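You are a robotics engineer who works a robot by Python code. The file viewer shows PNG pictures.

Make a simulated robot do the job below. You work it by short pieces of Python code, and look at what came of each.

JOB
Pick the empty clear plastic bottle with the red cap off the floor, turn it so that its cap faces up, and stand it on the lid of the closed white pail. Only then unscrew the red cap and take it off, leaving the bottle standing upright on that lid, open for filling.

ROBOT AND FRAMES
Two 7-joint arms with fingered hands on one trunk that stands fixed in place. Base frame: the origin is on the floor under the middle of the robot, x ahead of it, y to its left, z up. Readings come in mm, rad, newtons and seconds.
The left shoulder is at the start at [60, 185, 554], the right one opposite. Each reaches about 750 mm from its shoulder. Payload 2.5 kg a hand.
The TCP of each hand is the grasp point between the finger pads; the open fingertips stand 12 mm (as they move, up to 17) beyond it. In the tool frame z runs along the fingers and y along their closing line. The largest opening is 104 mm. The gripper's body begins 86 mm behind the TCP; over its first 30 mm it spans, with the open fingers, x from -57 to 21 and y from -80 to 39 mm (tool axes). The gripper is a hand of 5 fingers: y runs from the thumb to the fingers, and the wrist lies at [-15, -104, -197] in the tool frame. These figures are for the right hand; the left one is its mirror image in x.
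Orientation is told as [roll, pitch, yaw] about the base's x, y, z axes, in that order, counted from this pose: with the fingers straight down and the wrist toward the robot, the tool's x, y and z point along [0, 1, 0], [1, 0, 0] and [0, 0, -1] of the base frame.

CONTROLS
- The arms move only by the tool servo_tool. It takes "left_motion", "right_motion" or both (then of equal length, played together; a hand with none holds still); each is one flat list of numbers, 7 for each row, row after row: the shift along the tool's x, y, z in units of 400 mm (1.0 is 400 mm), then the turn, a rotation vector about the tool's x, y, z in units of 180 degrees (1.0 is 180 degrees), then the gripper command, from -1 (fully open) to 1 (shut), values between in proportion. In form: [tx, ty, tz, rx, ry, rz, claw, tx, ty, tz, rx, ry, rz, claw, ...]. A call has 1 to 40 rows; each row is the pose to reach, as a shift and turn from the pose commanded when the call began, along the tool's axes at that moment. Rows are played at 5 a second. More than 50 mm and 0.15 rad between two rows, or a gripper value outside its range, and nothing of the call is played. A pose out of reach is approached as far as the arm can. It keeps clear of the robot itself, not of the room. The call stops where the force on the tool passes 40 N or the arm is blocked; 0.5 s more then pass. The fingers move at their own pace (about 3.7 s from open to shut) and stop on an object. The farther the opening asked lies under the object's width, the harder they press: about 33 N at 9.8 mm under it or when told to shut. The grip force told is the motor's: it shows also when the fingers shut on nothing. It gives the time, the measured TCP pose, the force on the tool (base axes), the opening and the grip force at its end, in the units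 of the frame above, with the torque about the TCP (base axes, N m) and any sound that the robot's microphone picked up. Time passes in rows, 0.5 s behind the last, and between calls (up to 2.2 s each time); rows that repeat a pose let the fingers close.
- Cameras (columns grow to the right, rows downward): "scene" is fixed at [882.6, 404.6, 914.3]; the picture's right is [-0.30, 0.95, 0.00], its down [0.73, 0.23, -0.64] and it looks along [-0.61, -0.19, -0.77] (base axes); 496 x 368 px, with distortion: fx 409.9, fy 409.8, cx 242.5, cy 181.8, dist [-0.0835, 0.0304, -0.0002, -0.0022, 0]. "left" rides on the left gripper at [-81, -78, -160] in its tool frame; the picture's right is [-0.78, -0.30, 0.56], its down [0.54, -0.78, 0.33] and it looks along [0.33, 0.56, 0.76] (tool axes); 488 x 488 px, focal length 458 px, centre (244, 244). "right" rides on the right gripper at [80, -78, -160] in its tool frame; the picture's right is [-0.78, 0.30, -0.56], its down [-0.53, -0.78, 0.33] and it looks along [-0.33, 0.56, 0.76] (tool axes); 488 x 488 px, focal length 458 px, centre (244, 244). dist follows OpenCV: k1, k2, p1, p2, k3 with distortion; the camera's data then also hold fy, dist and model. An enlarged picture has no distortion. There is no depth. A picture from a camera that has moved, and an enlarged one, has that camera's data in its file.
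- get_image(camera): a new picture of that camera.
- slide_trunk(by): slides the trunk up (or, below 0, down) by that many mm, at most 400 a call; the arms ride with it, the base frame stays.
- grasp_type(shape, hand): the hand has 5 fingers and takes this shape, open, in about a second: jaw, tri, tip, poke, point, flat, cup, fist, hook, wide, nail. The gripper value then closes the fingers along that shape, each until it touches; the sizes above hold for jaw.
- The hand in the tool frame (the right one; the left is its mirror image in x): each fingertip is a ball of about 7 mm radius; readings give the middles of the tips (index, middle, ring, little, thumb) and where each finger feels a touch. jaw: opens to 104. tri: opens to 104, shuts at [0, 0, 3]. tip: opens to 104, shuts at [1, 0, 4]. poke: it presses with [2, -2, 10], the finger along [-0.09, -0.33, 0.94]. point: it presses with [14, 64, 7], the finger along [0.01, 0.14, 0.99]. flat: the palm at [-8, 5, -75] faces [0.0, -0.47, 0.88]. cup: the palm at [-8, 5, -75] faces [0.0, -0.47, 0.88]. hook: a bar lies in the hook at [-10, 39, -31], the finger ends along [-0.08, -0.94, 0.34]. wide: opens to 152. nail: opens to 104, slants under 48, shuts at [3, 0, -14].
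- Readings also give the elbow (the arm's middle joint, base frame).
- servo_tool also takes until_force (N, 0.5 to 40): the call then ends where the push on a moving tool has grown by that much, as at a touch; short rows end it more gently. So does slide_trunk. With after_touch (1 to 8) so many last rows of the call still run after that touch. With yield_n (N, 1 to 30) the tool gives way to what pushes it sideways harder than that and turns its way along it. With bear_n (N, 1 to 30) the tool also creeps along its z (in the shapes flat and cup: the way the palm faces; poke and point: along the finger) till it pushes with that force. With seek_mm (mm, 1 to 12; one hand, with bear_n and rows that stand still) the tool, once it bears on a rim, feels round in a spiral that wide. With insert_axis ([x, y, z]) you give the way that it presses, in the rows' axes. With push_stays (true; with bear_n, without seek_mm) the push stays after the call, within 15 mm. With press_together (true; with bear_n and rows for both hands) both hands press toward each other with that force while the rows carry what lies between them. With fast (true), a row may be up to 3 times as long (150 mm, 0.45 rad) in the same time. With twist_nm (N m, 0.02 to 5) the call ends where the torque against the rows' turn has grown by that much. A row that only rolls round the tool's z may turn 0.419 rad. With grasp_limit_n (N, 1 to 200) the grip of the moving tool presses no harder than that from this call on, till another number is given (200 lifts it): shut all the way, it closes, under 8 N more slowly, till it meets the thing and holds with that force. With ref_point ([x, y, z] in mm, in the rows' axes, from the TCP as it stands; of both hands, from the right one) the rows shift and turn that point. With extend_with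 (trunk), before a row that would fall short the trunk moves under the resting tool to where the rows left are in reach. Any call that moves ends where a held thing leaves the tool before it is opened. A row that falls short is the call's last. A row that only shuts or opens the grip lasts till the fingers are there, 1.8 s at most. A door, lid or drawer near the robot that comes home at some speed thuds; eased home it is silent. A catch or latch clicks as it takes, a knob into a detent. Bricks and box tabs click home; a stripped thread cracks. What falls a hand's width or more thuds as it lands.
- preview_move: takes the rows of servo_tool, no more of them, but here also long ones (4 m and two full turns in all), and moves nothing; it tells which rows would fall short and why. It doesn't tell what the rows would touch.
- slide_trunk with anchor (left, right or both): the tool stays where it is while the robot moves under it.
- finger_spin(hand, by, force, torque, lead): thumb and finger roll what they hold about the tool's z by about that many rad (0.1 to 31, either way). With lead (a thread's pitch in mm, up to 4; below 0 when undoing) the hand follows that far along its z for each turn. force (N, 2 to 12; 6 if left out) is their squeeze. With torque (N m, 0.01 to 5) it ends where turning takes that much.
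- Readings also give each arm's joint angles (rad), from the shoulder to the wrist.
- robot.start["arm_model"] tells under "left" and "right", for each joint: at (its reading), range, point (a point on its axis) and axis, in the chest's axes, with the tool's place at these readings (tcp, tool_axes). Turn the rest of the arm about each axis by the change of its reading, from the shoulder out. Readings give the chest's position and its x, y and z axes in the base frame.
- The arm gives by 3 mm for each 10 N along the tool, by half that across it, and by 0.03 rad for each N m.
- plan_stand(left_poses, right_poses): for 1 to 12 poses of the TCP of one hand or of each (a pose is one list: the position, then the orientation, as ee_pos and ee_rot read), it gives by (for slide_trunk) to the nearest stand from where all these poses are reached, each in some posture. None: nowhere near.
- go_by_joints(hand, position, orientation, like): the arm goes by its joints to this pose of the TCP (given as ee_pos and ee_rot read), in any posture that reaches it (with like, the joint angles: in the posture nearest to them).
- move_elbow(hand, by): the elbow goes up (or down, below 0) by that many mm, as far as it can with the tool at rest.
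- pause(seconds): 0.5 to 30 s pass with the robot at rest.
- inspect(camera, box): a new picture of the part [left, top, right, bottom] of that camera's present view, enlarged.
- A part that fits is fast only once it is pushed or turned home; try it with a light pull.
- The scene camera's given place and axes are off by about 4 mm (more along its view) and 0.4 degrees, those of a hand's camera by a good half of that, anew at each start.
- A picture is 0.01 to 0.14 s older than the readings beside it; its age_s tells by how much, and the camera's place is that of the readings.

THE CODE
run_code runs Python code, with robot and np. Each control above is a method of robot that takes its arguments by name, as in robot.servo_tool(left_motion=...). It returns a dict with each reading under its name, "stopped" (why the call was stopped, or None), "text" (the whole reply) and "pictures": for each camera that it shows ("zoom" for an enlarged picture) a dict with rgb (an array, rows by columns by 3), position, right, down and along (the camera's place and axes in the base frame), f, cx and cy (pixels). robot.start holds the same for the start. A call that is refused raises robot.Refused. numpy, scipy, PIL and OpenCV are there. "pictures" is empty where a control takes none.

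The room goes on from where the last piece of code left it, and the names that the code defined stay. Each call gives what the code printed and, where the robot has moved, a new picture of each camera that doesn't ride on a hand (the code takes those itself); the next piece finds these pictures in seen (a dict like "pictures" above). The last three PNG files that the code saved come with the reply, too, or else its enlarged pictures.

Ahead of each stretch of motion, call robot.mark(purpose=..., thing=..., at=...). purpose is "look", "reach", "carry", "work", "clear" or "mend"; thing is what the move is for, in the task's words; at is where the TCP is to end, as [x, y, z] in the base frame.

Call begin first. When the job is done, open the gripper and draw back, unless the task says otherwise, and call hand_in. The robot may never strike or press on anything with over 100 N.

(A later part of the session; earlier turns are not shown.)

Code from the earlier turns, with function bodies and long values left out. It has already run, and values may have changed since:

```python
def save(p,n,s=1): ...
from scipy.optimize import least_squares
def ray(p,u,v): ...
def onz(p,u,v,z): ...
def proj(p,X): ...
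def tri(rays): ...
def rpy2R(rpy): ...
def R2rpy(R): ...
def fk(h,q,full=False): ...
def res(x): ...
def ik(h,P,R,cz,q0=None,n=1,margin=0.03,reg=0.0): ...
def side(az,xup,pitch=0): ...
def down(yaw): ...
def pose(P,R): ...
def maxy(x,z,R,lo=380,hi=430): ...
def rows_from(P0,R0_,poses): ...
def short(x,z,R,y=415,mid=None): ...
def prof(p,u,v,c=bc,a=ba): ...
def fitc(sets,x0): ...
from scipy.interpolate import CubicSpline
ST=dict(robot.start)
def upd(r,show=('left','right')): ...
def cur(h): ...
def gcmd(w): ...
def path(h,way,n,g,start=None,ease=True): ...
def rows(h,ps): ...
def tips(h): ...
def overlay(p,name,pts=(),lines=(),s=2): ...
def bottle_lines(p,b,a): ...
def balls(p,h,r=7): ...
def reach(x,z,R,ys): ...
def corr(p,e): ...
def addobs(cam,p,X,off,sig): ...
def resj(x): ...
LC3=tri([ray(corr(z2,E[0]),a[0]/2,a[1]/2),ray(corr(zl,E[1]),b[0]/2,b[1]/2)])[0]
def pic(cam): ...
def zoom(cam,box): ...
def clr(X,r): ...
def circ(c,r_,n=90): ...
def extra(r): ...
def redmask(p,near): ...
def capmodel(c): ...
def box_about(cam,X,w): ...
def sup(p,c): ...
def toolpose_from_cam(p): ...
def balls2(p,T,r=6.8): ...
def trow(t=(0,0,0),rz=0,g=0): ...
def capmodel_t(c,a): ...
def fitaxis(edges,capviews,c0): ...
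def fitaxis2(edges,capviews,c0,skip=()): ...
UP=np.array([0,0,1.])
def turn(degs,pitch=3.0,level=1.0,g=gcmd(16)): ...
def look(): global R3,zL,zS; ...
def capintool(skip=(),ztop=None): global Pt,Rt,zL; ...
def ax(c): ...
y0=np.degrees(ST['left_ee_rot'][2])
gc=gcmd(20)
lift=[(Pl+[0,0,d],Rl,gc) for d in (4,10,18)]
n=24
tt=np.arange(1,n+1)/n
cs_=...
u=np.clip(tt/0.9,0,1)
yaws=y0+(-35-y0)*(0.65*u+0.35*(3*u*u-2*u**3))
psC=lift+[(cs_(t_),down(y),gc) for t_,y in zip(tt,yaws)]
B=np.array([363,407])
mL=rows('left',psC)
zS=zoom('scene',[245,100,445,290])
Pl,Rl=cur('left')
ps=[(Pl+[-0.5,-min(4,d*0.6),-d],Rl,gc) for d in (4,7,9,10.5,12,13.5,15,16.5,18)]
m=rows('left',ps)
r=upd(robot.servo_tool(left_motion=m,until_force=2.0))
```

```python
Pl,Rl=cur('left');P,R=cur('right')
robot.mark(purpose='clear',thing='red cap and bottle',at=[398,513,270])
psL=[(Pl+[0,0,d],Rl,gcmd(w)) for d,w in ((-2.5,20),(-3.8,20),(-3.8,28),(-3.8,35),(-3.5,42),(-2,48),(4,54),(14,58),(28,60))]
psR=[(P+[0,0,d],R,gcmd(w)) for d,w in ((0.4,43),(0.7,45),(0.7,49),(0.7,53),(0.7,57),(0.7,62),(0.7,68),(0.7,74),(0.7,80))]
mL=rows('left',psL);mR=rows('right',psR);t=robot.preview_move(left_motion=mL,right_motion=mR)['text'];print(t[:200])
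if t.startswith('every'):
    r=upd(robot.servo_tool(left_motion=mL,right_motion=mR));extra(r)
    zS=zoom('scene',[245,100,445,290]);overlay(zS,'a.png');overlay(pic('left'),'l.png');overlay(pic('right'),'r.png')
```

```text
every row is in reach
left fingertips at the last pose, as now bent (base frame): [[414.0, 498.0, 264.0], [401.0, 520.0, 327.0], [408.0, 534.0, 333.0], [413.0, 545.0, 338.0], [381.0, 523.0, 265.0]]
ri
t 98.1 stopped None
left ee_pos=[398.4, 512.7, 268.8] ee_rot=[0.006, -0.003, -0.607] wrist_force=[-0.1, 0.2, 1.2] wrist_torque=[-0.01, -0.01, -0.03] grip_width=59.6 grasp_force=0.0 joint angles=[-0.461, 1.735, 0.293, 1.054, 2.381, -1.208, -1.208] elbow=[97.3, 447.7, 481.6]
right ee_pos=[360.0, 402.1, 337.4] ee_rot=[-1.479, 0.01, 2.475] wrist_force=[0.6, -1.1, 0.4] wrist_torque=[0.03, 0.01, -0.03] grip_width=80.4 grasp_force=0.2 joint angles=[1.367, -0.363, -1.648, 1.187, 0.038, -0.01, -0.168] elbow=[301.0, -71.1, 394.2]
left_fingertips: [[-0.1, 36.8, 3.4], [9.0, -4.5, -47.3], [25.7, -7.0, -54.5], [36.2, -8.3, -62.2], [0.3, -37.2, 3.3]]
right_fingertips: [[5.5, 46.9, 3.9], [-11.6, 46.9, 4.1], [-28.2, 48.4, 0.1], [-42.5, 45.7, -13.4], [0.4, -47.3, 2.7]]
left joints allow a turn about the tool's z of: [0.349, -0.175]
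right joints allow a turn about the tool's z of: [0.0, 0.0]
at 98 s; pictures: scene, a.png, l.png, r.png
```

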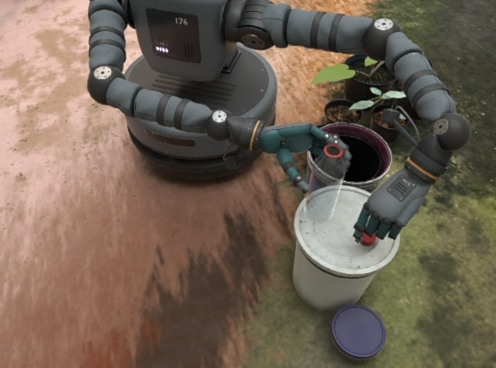

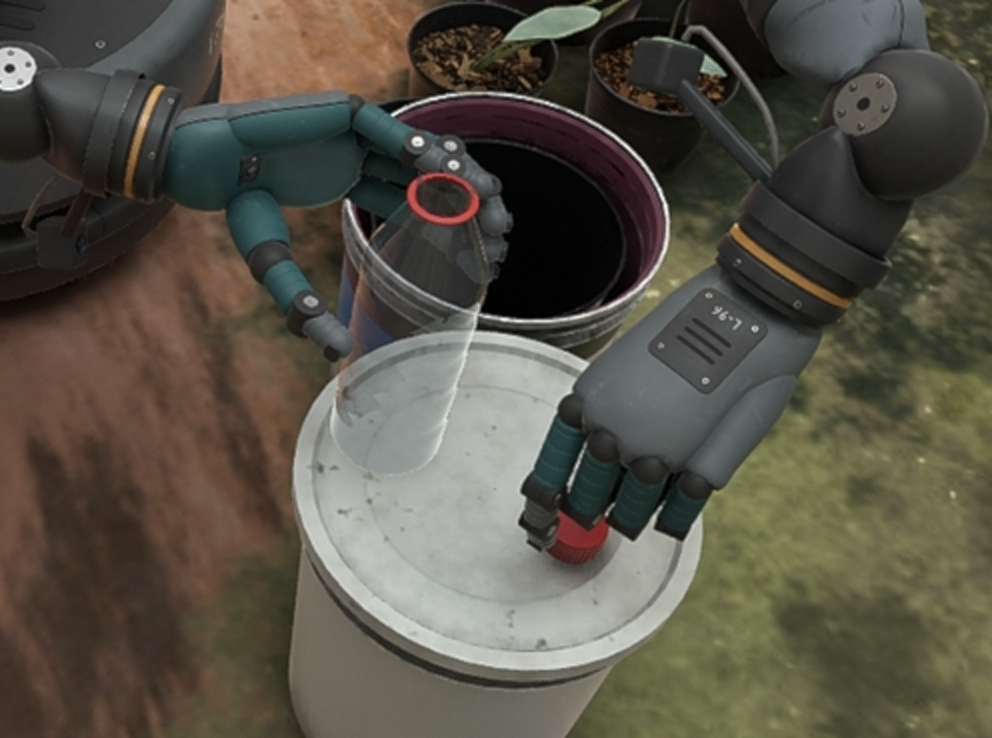

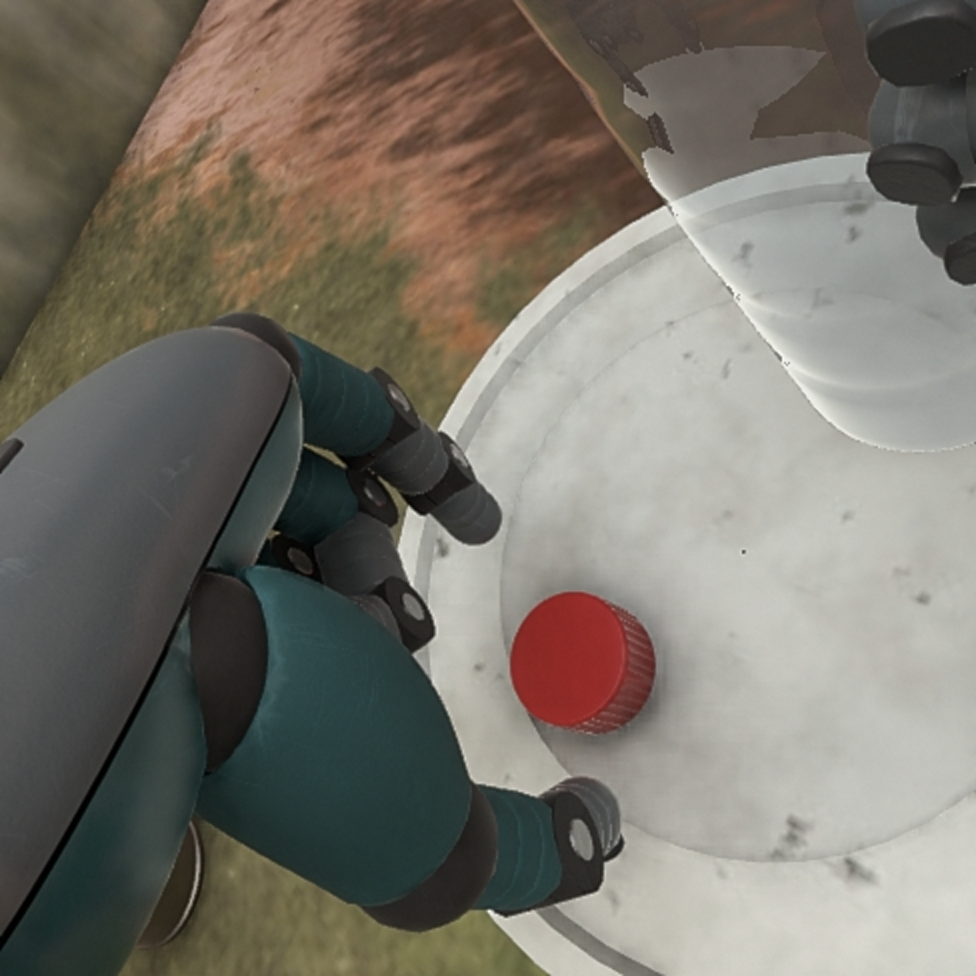

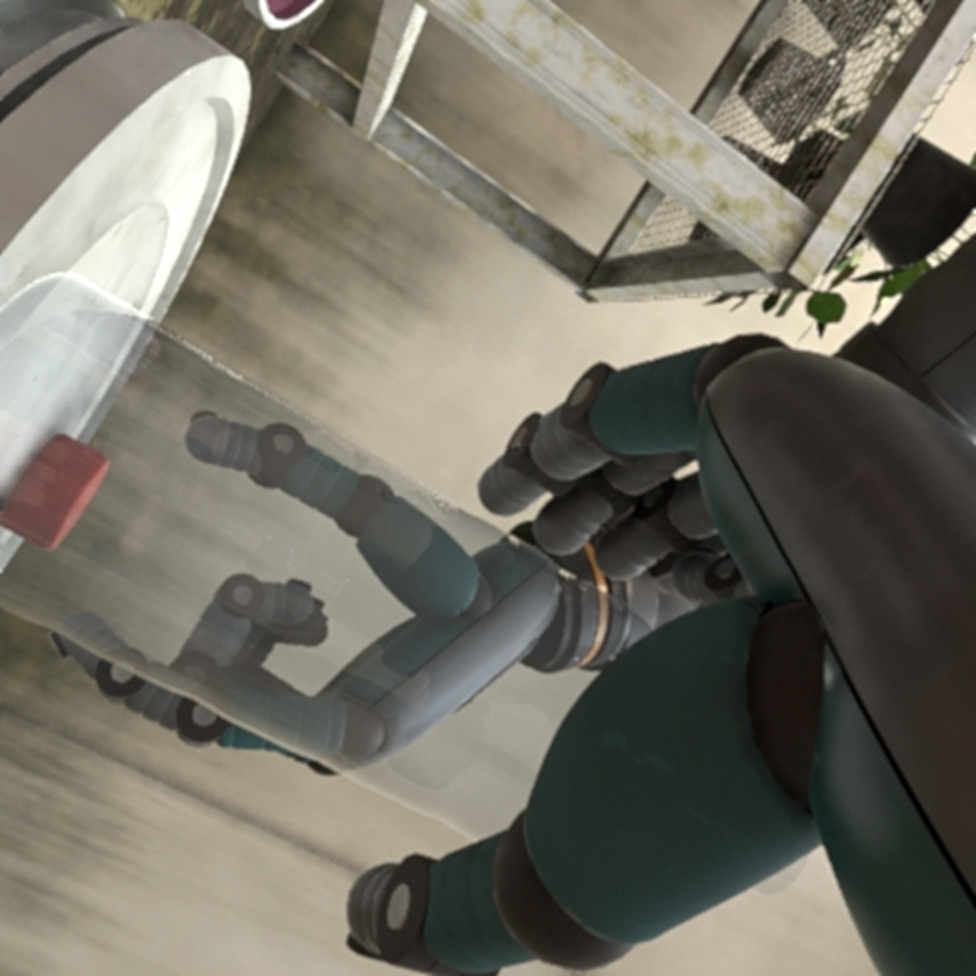

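```python
zS=zoom('scene',[265,125,405,230]);R3=pic('right');b2=np.array([361.5,406,226])
overlay(zS,'a.png');overlay(R3,'r.png',[],bottle_lines(R3,b2,UP));overlay(zoom('scene',[310,128,362,167]),'b.png')
```

```text
at 98 s; pictures: a.png, r.png, b.png
```

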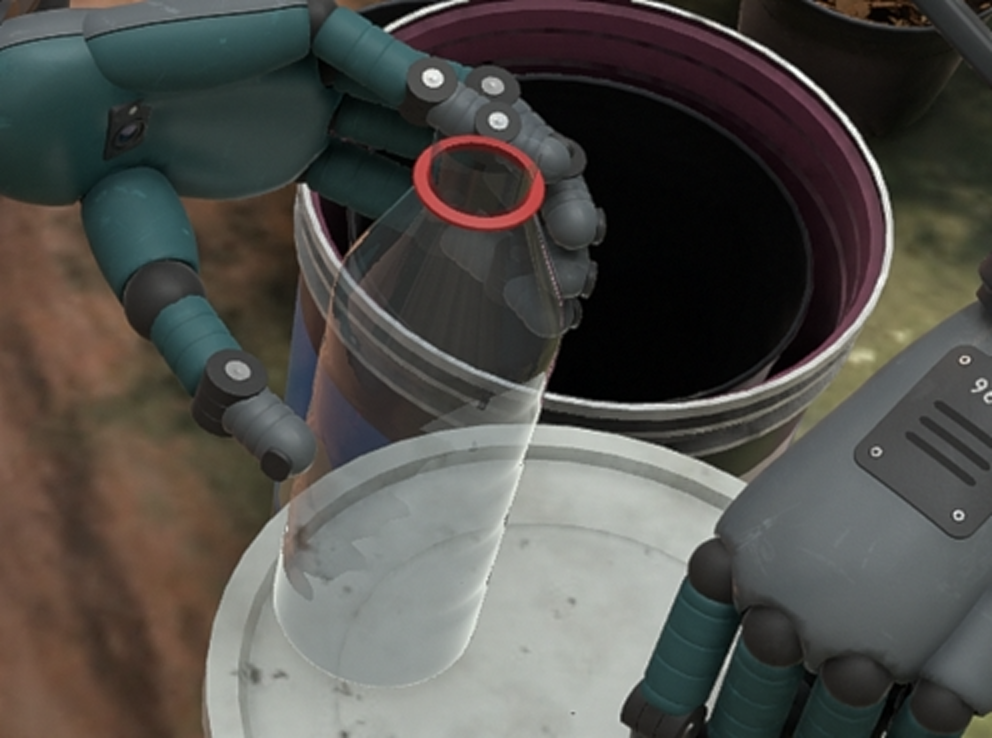

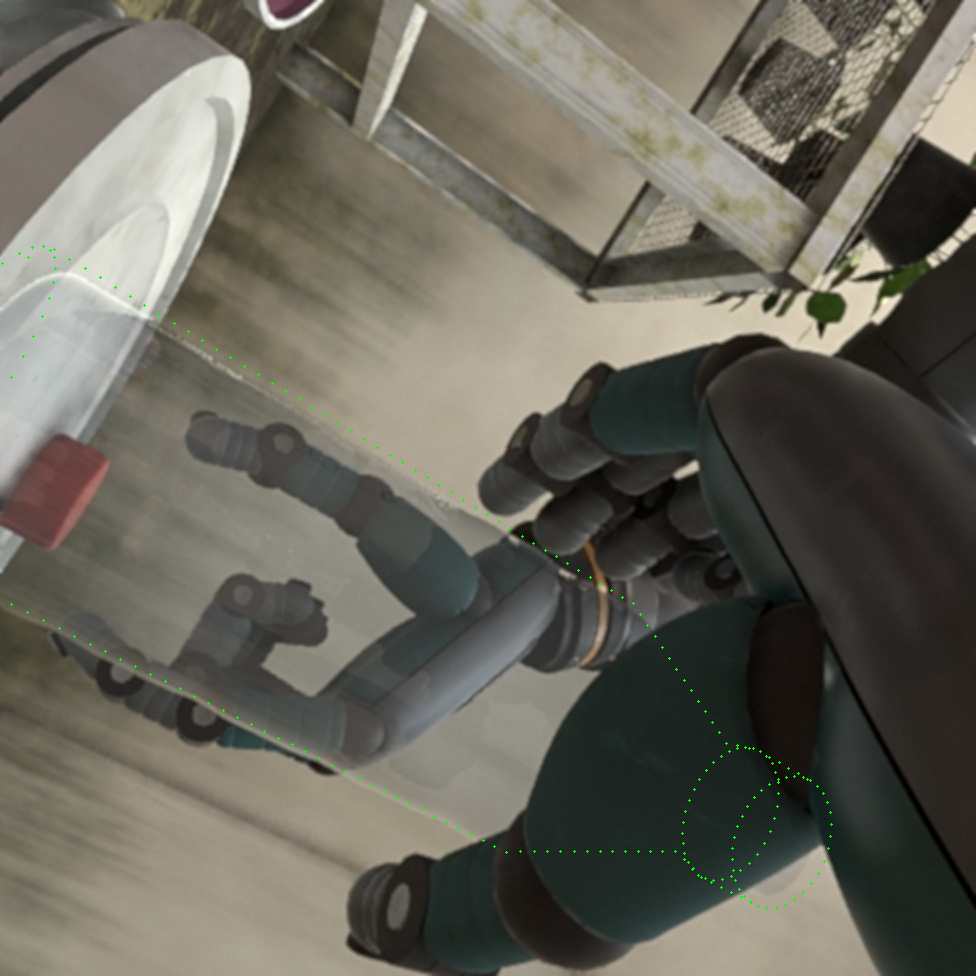

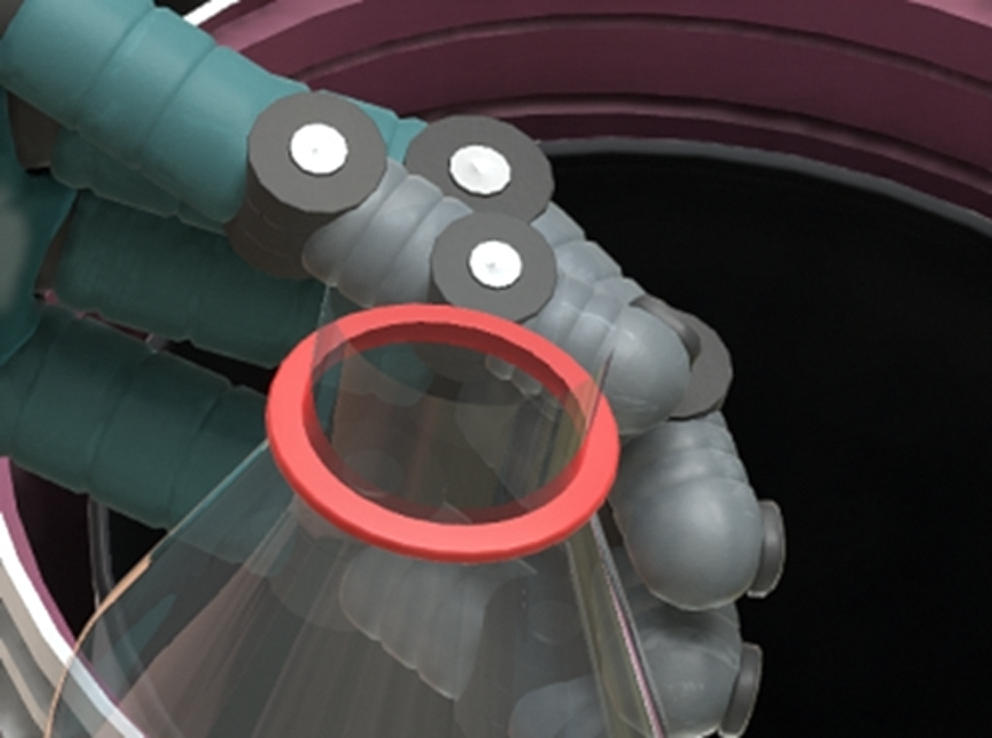

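```python
edges=[(R3,[(120,299),(240,377),(440,499),(10,611),(180,692),(380,793)]),(zS,[(327,330),(289,500),(274,590),(561,330),(520,460),(476,610)])]
def res(x):
    c=np.r_[x[:2],330];a=np.r_[x[2:4],1];a/=np.linalg.norm(a);out=[]
    for p,pts in edges:
        for u,v in pts:
            o,d=ray(p,u/2,v/2);n=np.cross(d,a);n/=np.linalg.norm(n);out.append(abs((c-o)@n)-x[4])
    return out
f=least_squares(res,[362,407,0,0,29]);tilt=np.degrees(np.hypot(*f.x[2:4]));lc=onz(zS,572/2,713/2,226.5);foot=f.x[:2]-104*f.x[2:4]
print(f.x,'tilt',tilt,'ring',onz(zS,479/2,183/2,407),'foot',foot,'from lid centre',np.linalg.norm(foot-lc[:2]),'pail moved',lc-LC3)
Pl,Rl=cur('left');P,R=cur('right');n=10;zh=R[:,2]*[1,1,0];zh/=np.linalg.norm(zh)
psL=path('left',[(Pl+[-25,45,170],Rl)],n,list(np.linspace(gcmd(66),-1,n)))
psR=path('right',[(P-25*zh+[0,0,1],R),(P-55*zh+[0,-4,4],R),(P+[-40,-160,20],R)],n,[gcmd(87),gcmd(94),gcmd(100)]+[-1]*7)
for P_,_,_ in psR: print((R.T@(P_-P)).round(1),end=' ')
mL=rows('left',psL);mR=rows('right',psR);t=robot.preview_move(left_motion=mL,right_motion=mR)['text'];print(t)
if t.startswith('every') and tilt<2.5:
    robot.mark(purpose='clear',thing='bottle and red cap',at=[float(v) for v in psR[-1][0]])
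    r=upd(robot.servo_tool(left_motion=mL,right_motion=mR));extra(r)
    zS=zoom('scene',[245,100,445,290]);overlay(zS,'a.png');overlay(pic('left'),'l.png');overlay(pic('right'),'r.png')
```

```text
[363.257 406.377   0.005   0.007  29.13 ] tilt 0.48238391638380007 ring [362.977 406.993 407.   ] foot [362.722 405.683] from lid centre 65.22006968069478 pail moved [-0.29  -2.224 -0.018]
[ 0.6  0.  -9.7] [  1.3   0.  -24.5] [  1.6  -0.5 -43.2] [  1.2  -3.7 -63.6] [  0.4 -11.3 -83.7] [  -0.8  -22.7 -102.4] [  -2.2  -36.  -119. ] [  -3.5  -49.2 -133.2] [  -4.7  -60.2 -144.3] [  -5.4  -67.7 -151.6] left hand would fall short: row 9, 10 (row 9: the arm is stretched; short by 9.0 mm and 0.0 rad; the last pose is in reach with the trunk moved by 50.0 mm; with extend_with the robot looks for a place from which the rows are in reach)
left fingertips at the last pose, as now bent (base frame): [[403.0, 535.0, 434.0], [375.0, 566.0, 485.0], [382.0, 581.0, 493.0], [387.0, 591.0, 500.0], [343.0, 578.0, 435.0]]
right fingertips at the last pose, as now bent (base frame): [[286.0, 274.0, 350.0], [287.0, 276.0, 368.0], [285.0, 275.0, 384.0], [280.0, 264.0, 400.0], [361.0, 215.0, 357.0]]
at 98 s; pictures: scene
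```

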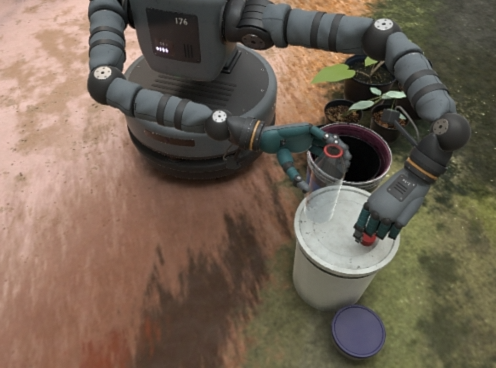

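```python
psL=path('left',[(Pl+[-25,18,65],Rl),(Pl+[-100,50,160],Rl)],n,list(np.linspace(gcmd(66),-1,n)))
mL=rows('left',psL);t=robot.preview_move(left_motion=mL,right_motion=mR)['text'];print(t)
if t.startswith('every'):
    robot.mark(purpose='clear',thing='bottle and red cap',at=[float(v) for v in psR[-1][0]])
    r=upd(robot.servo_tool(left_motion=mL,right_motion=mR));extra(r)
    zS=zoom('scene',[245,100,445,290]);overlay(zS,'a.png');overlay(pic('left'),'l.png');overlay(pic('right'),'r.png')
```

```text
every row is in reach
left fingertips at the last pose, as now bent (base frame): [[328.0, 541.0, 424.0], [300.0, 571.0, 475.0], [307.0, 586.0, 483.0], [312.0, 596.0, 490.0], [268.0, 583.0, 425.0]]
right fingertips at the last pose, as now bent (base frame): [[286.0, 274.0, 350.0], [287.0, 276.0, 368.0], [285.0, 275.0, 384.0], [280.0, 264.0, 400.0], [361.0, 215.0, 357.0]]
t 101.1 stopped None
left ee_pos=[296.8, 562.9, 428.4] ee_rot=[0.006, -0.001, -0.607] wrist_force=[0.4, -0.4, 0.5] wrist_torque=[0.02, -0.01, 0.0] grip_width=100.1 grasp_force=0.0 joint angles=[0.014, 1.845, 0.312, 0.696, 2.168, -1.827, -1.23] elbow=[75.2, 444.3, 526.3]
right ee_pos=[322.1, 241.7, 357.7] ee_rot=[-1.479, 0.01, 2.473] wrist_force=[0.5, 0.4, 0.3] wrist_torque=[-0.03, -0.01, 0.02] grip_width=101.6 grasp_force=0.0 joint angles=[1.401, 0.239, -1.634, 2.04, 0.044, -0.262, -0.178] elbow=[322.2, -230.4, 401.8]
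left_fingertips: [[-0.2, 54.1, 4.3], [9.0, -4.5, -47.3], [25.7, -7.0, -54.5], [36.5, -8.1, -61.6], [-0.2, -59.9, 2.5]]
right_fingertips: [[5.8, 58.0, 2.8], [-11.3, 59.0, 4.1], [-28.4, 58.9, 0.1], [-42.4, 54.4, -18.2], [-0.4, -59.6, 2.4]]
left joints allow a turn about the tool's z of: [0.0, -0.175]
right joints allow a turn about the tool's z of: [0.698, -1.222]
at 101 s; pictures: scene, a.png, l.png, r.png
```

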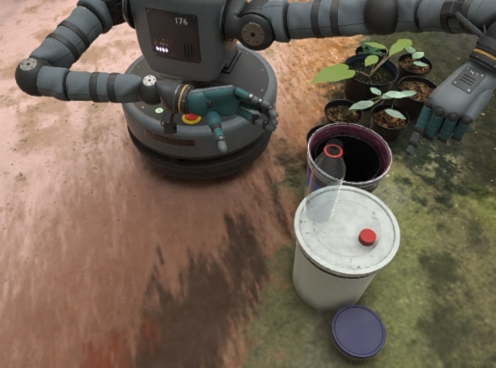

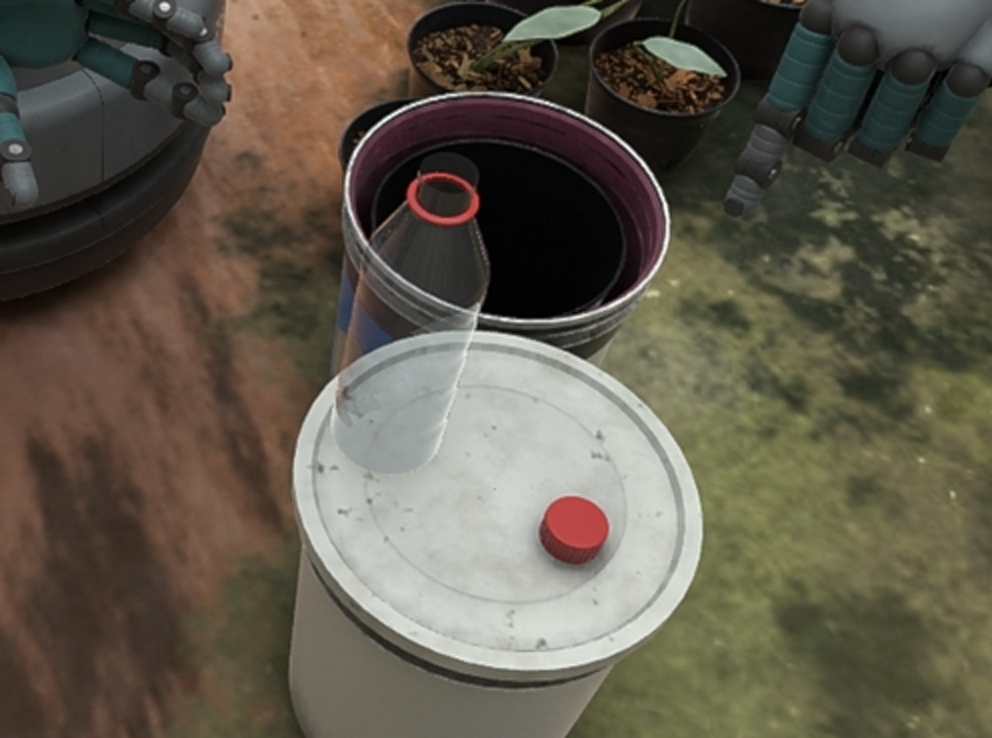

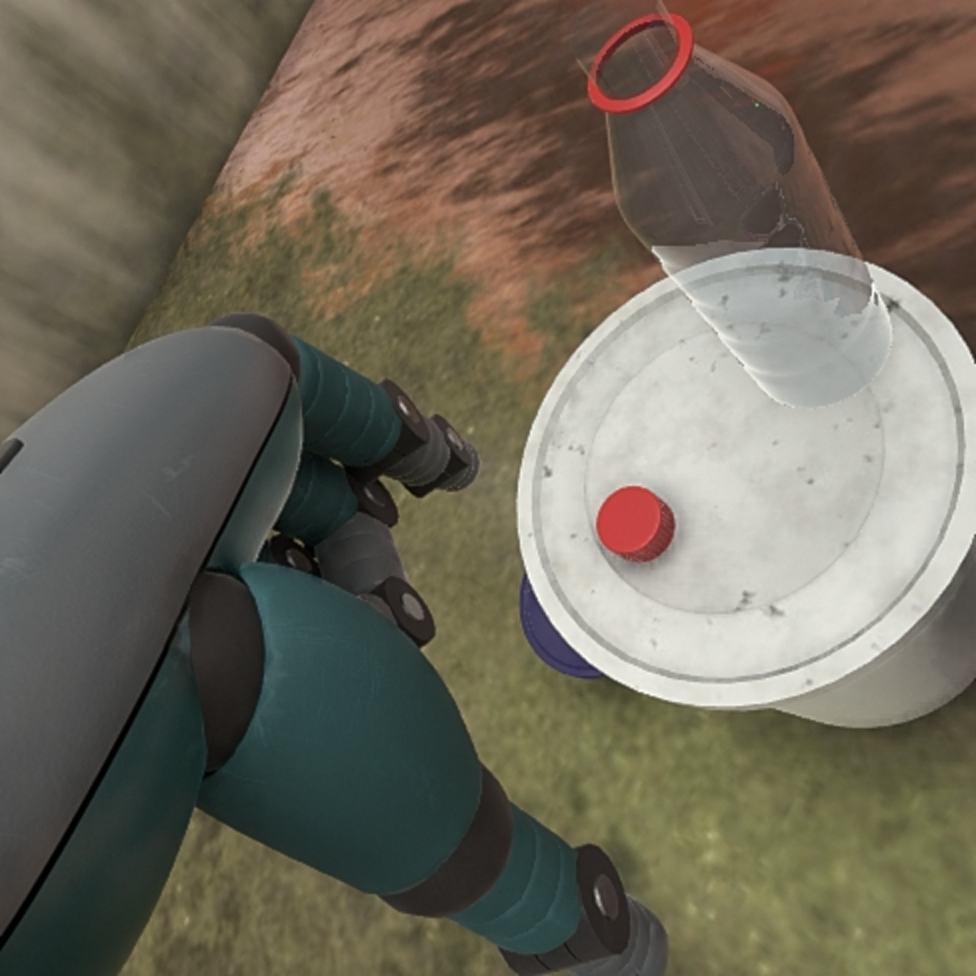

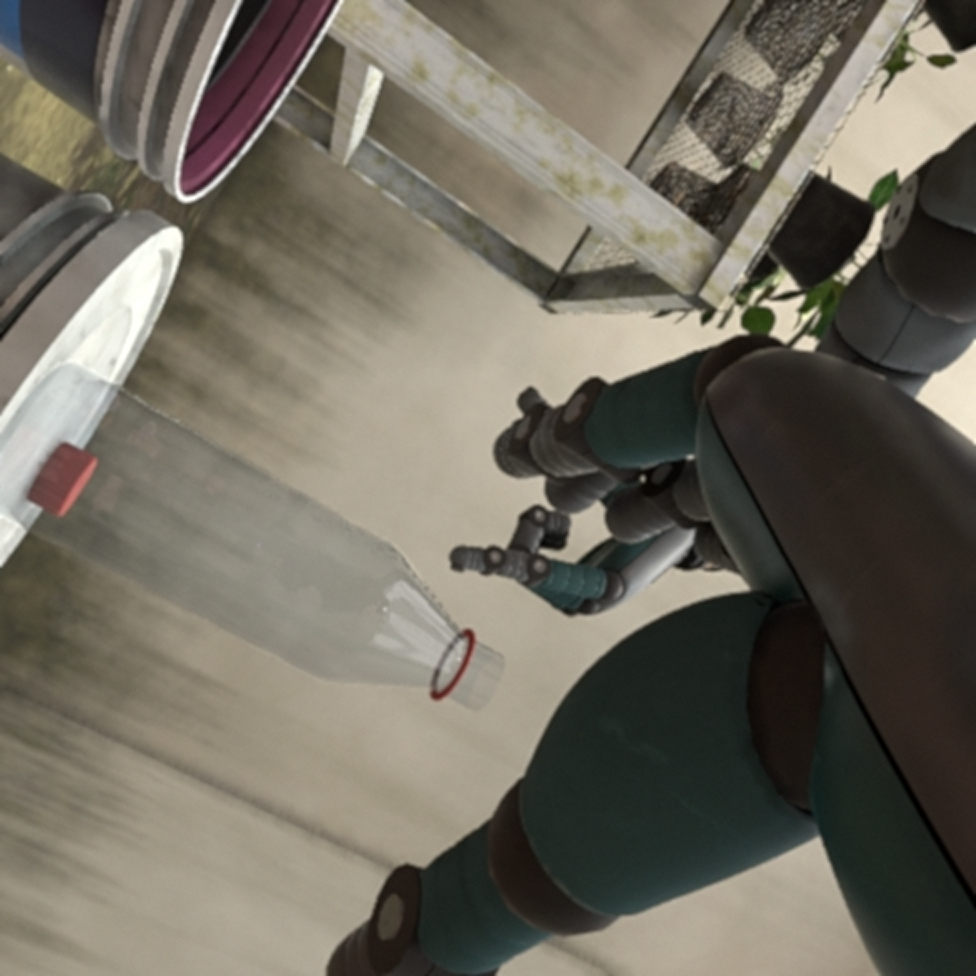

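Request:
hand_in()

```text
Handed in.
```

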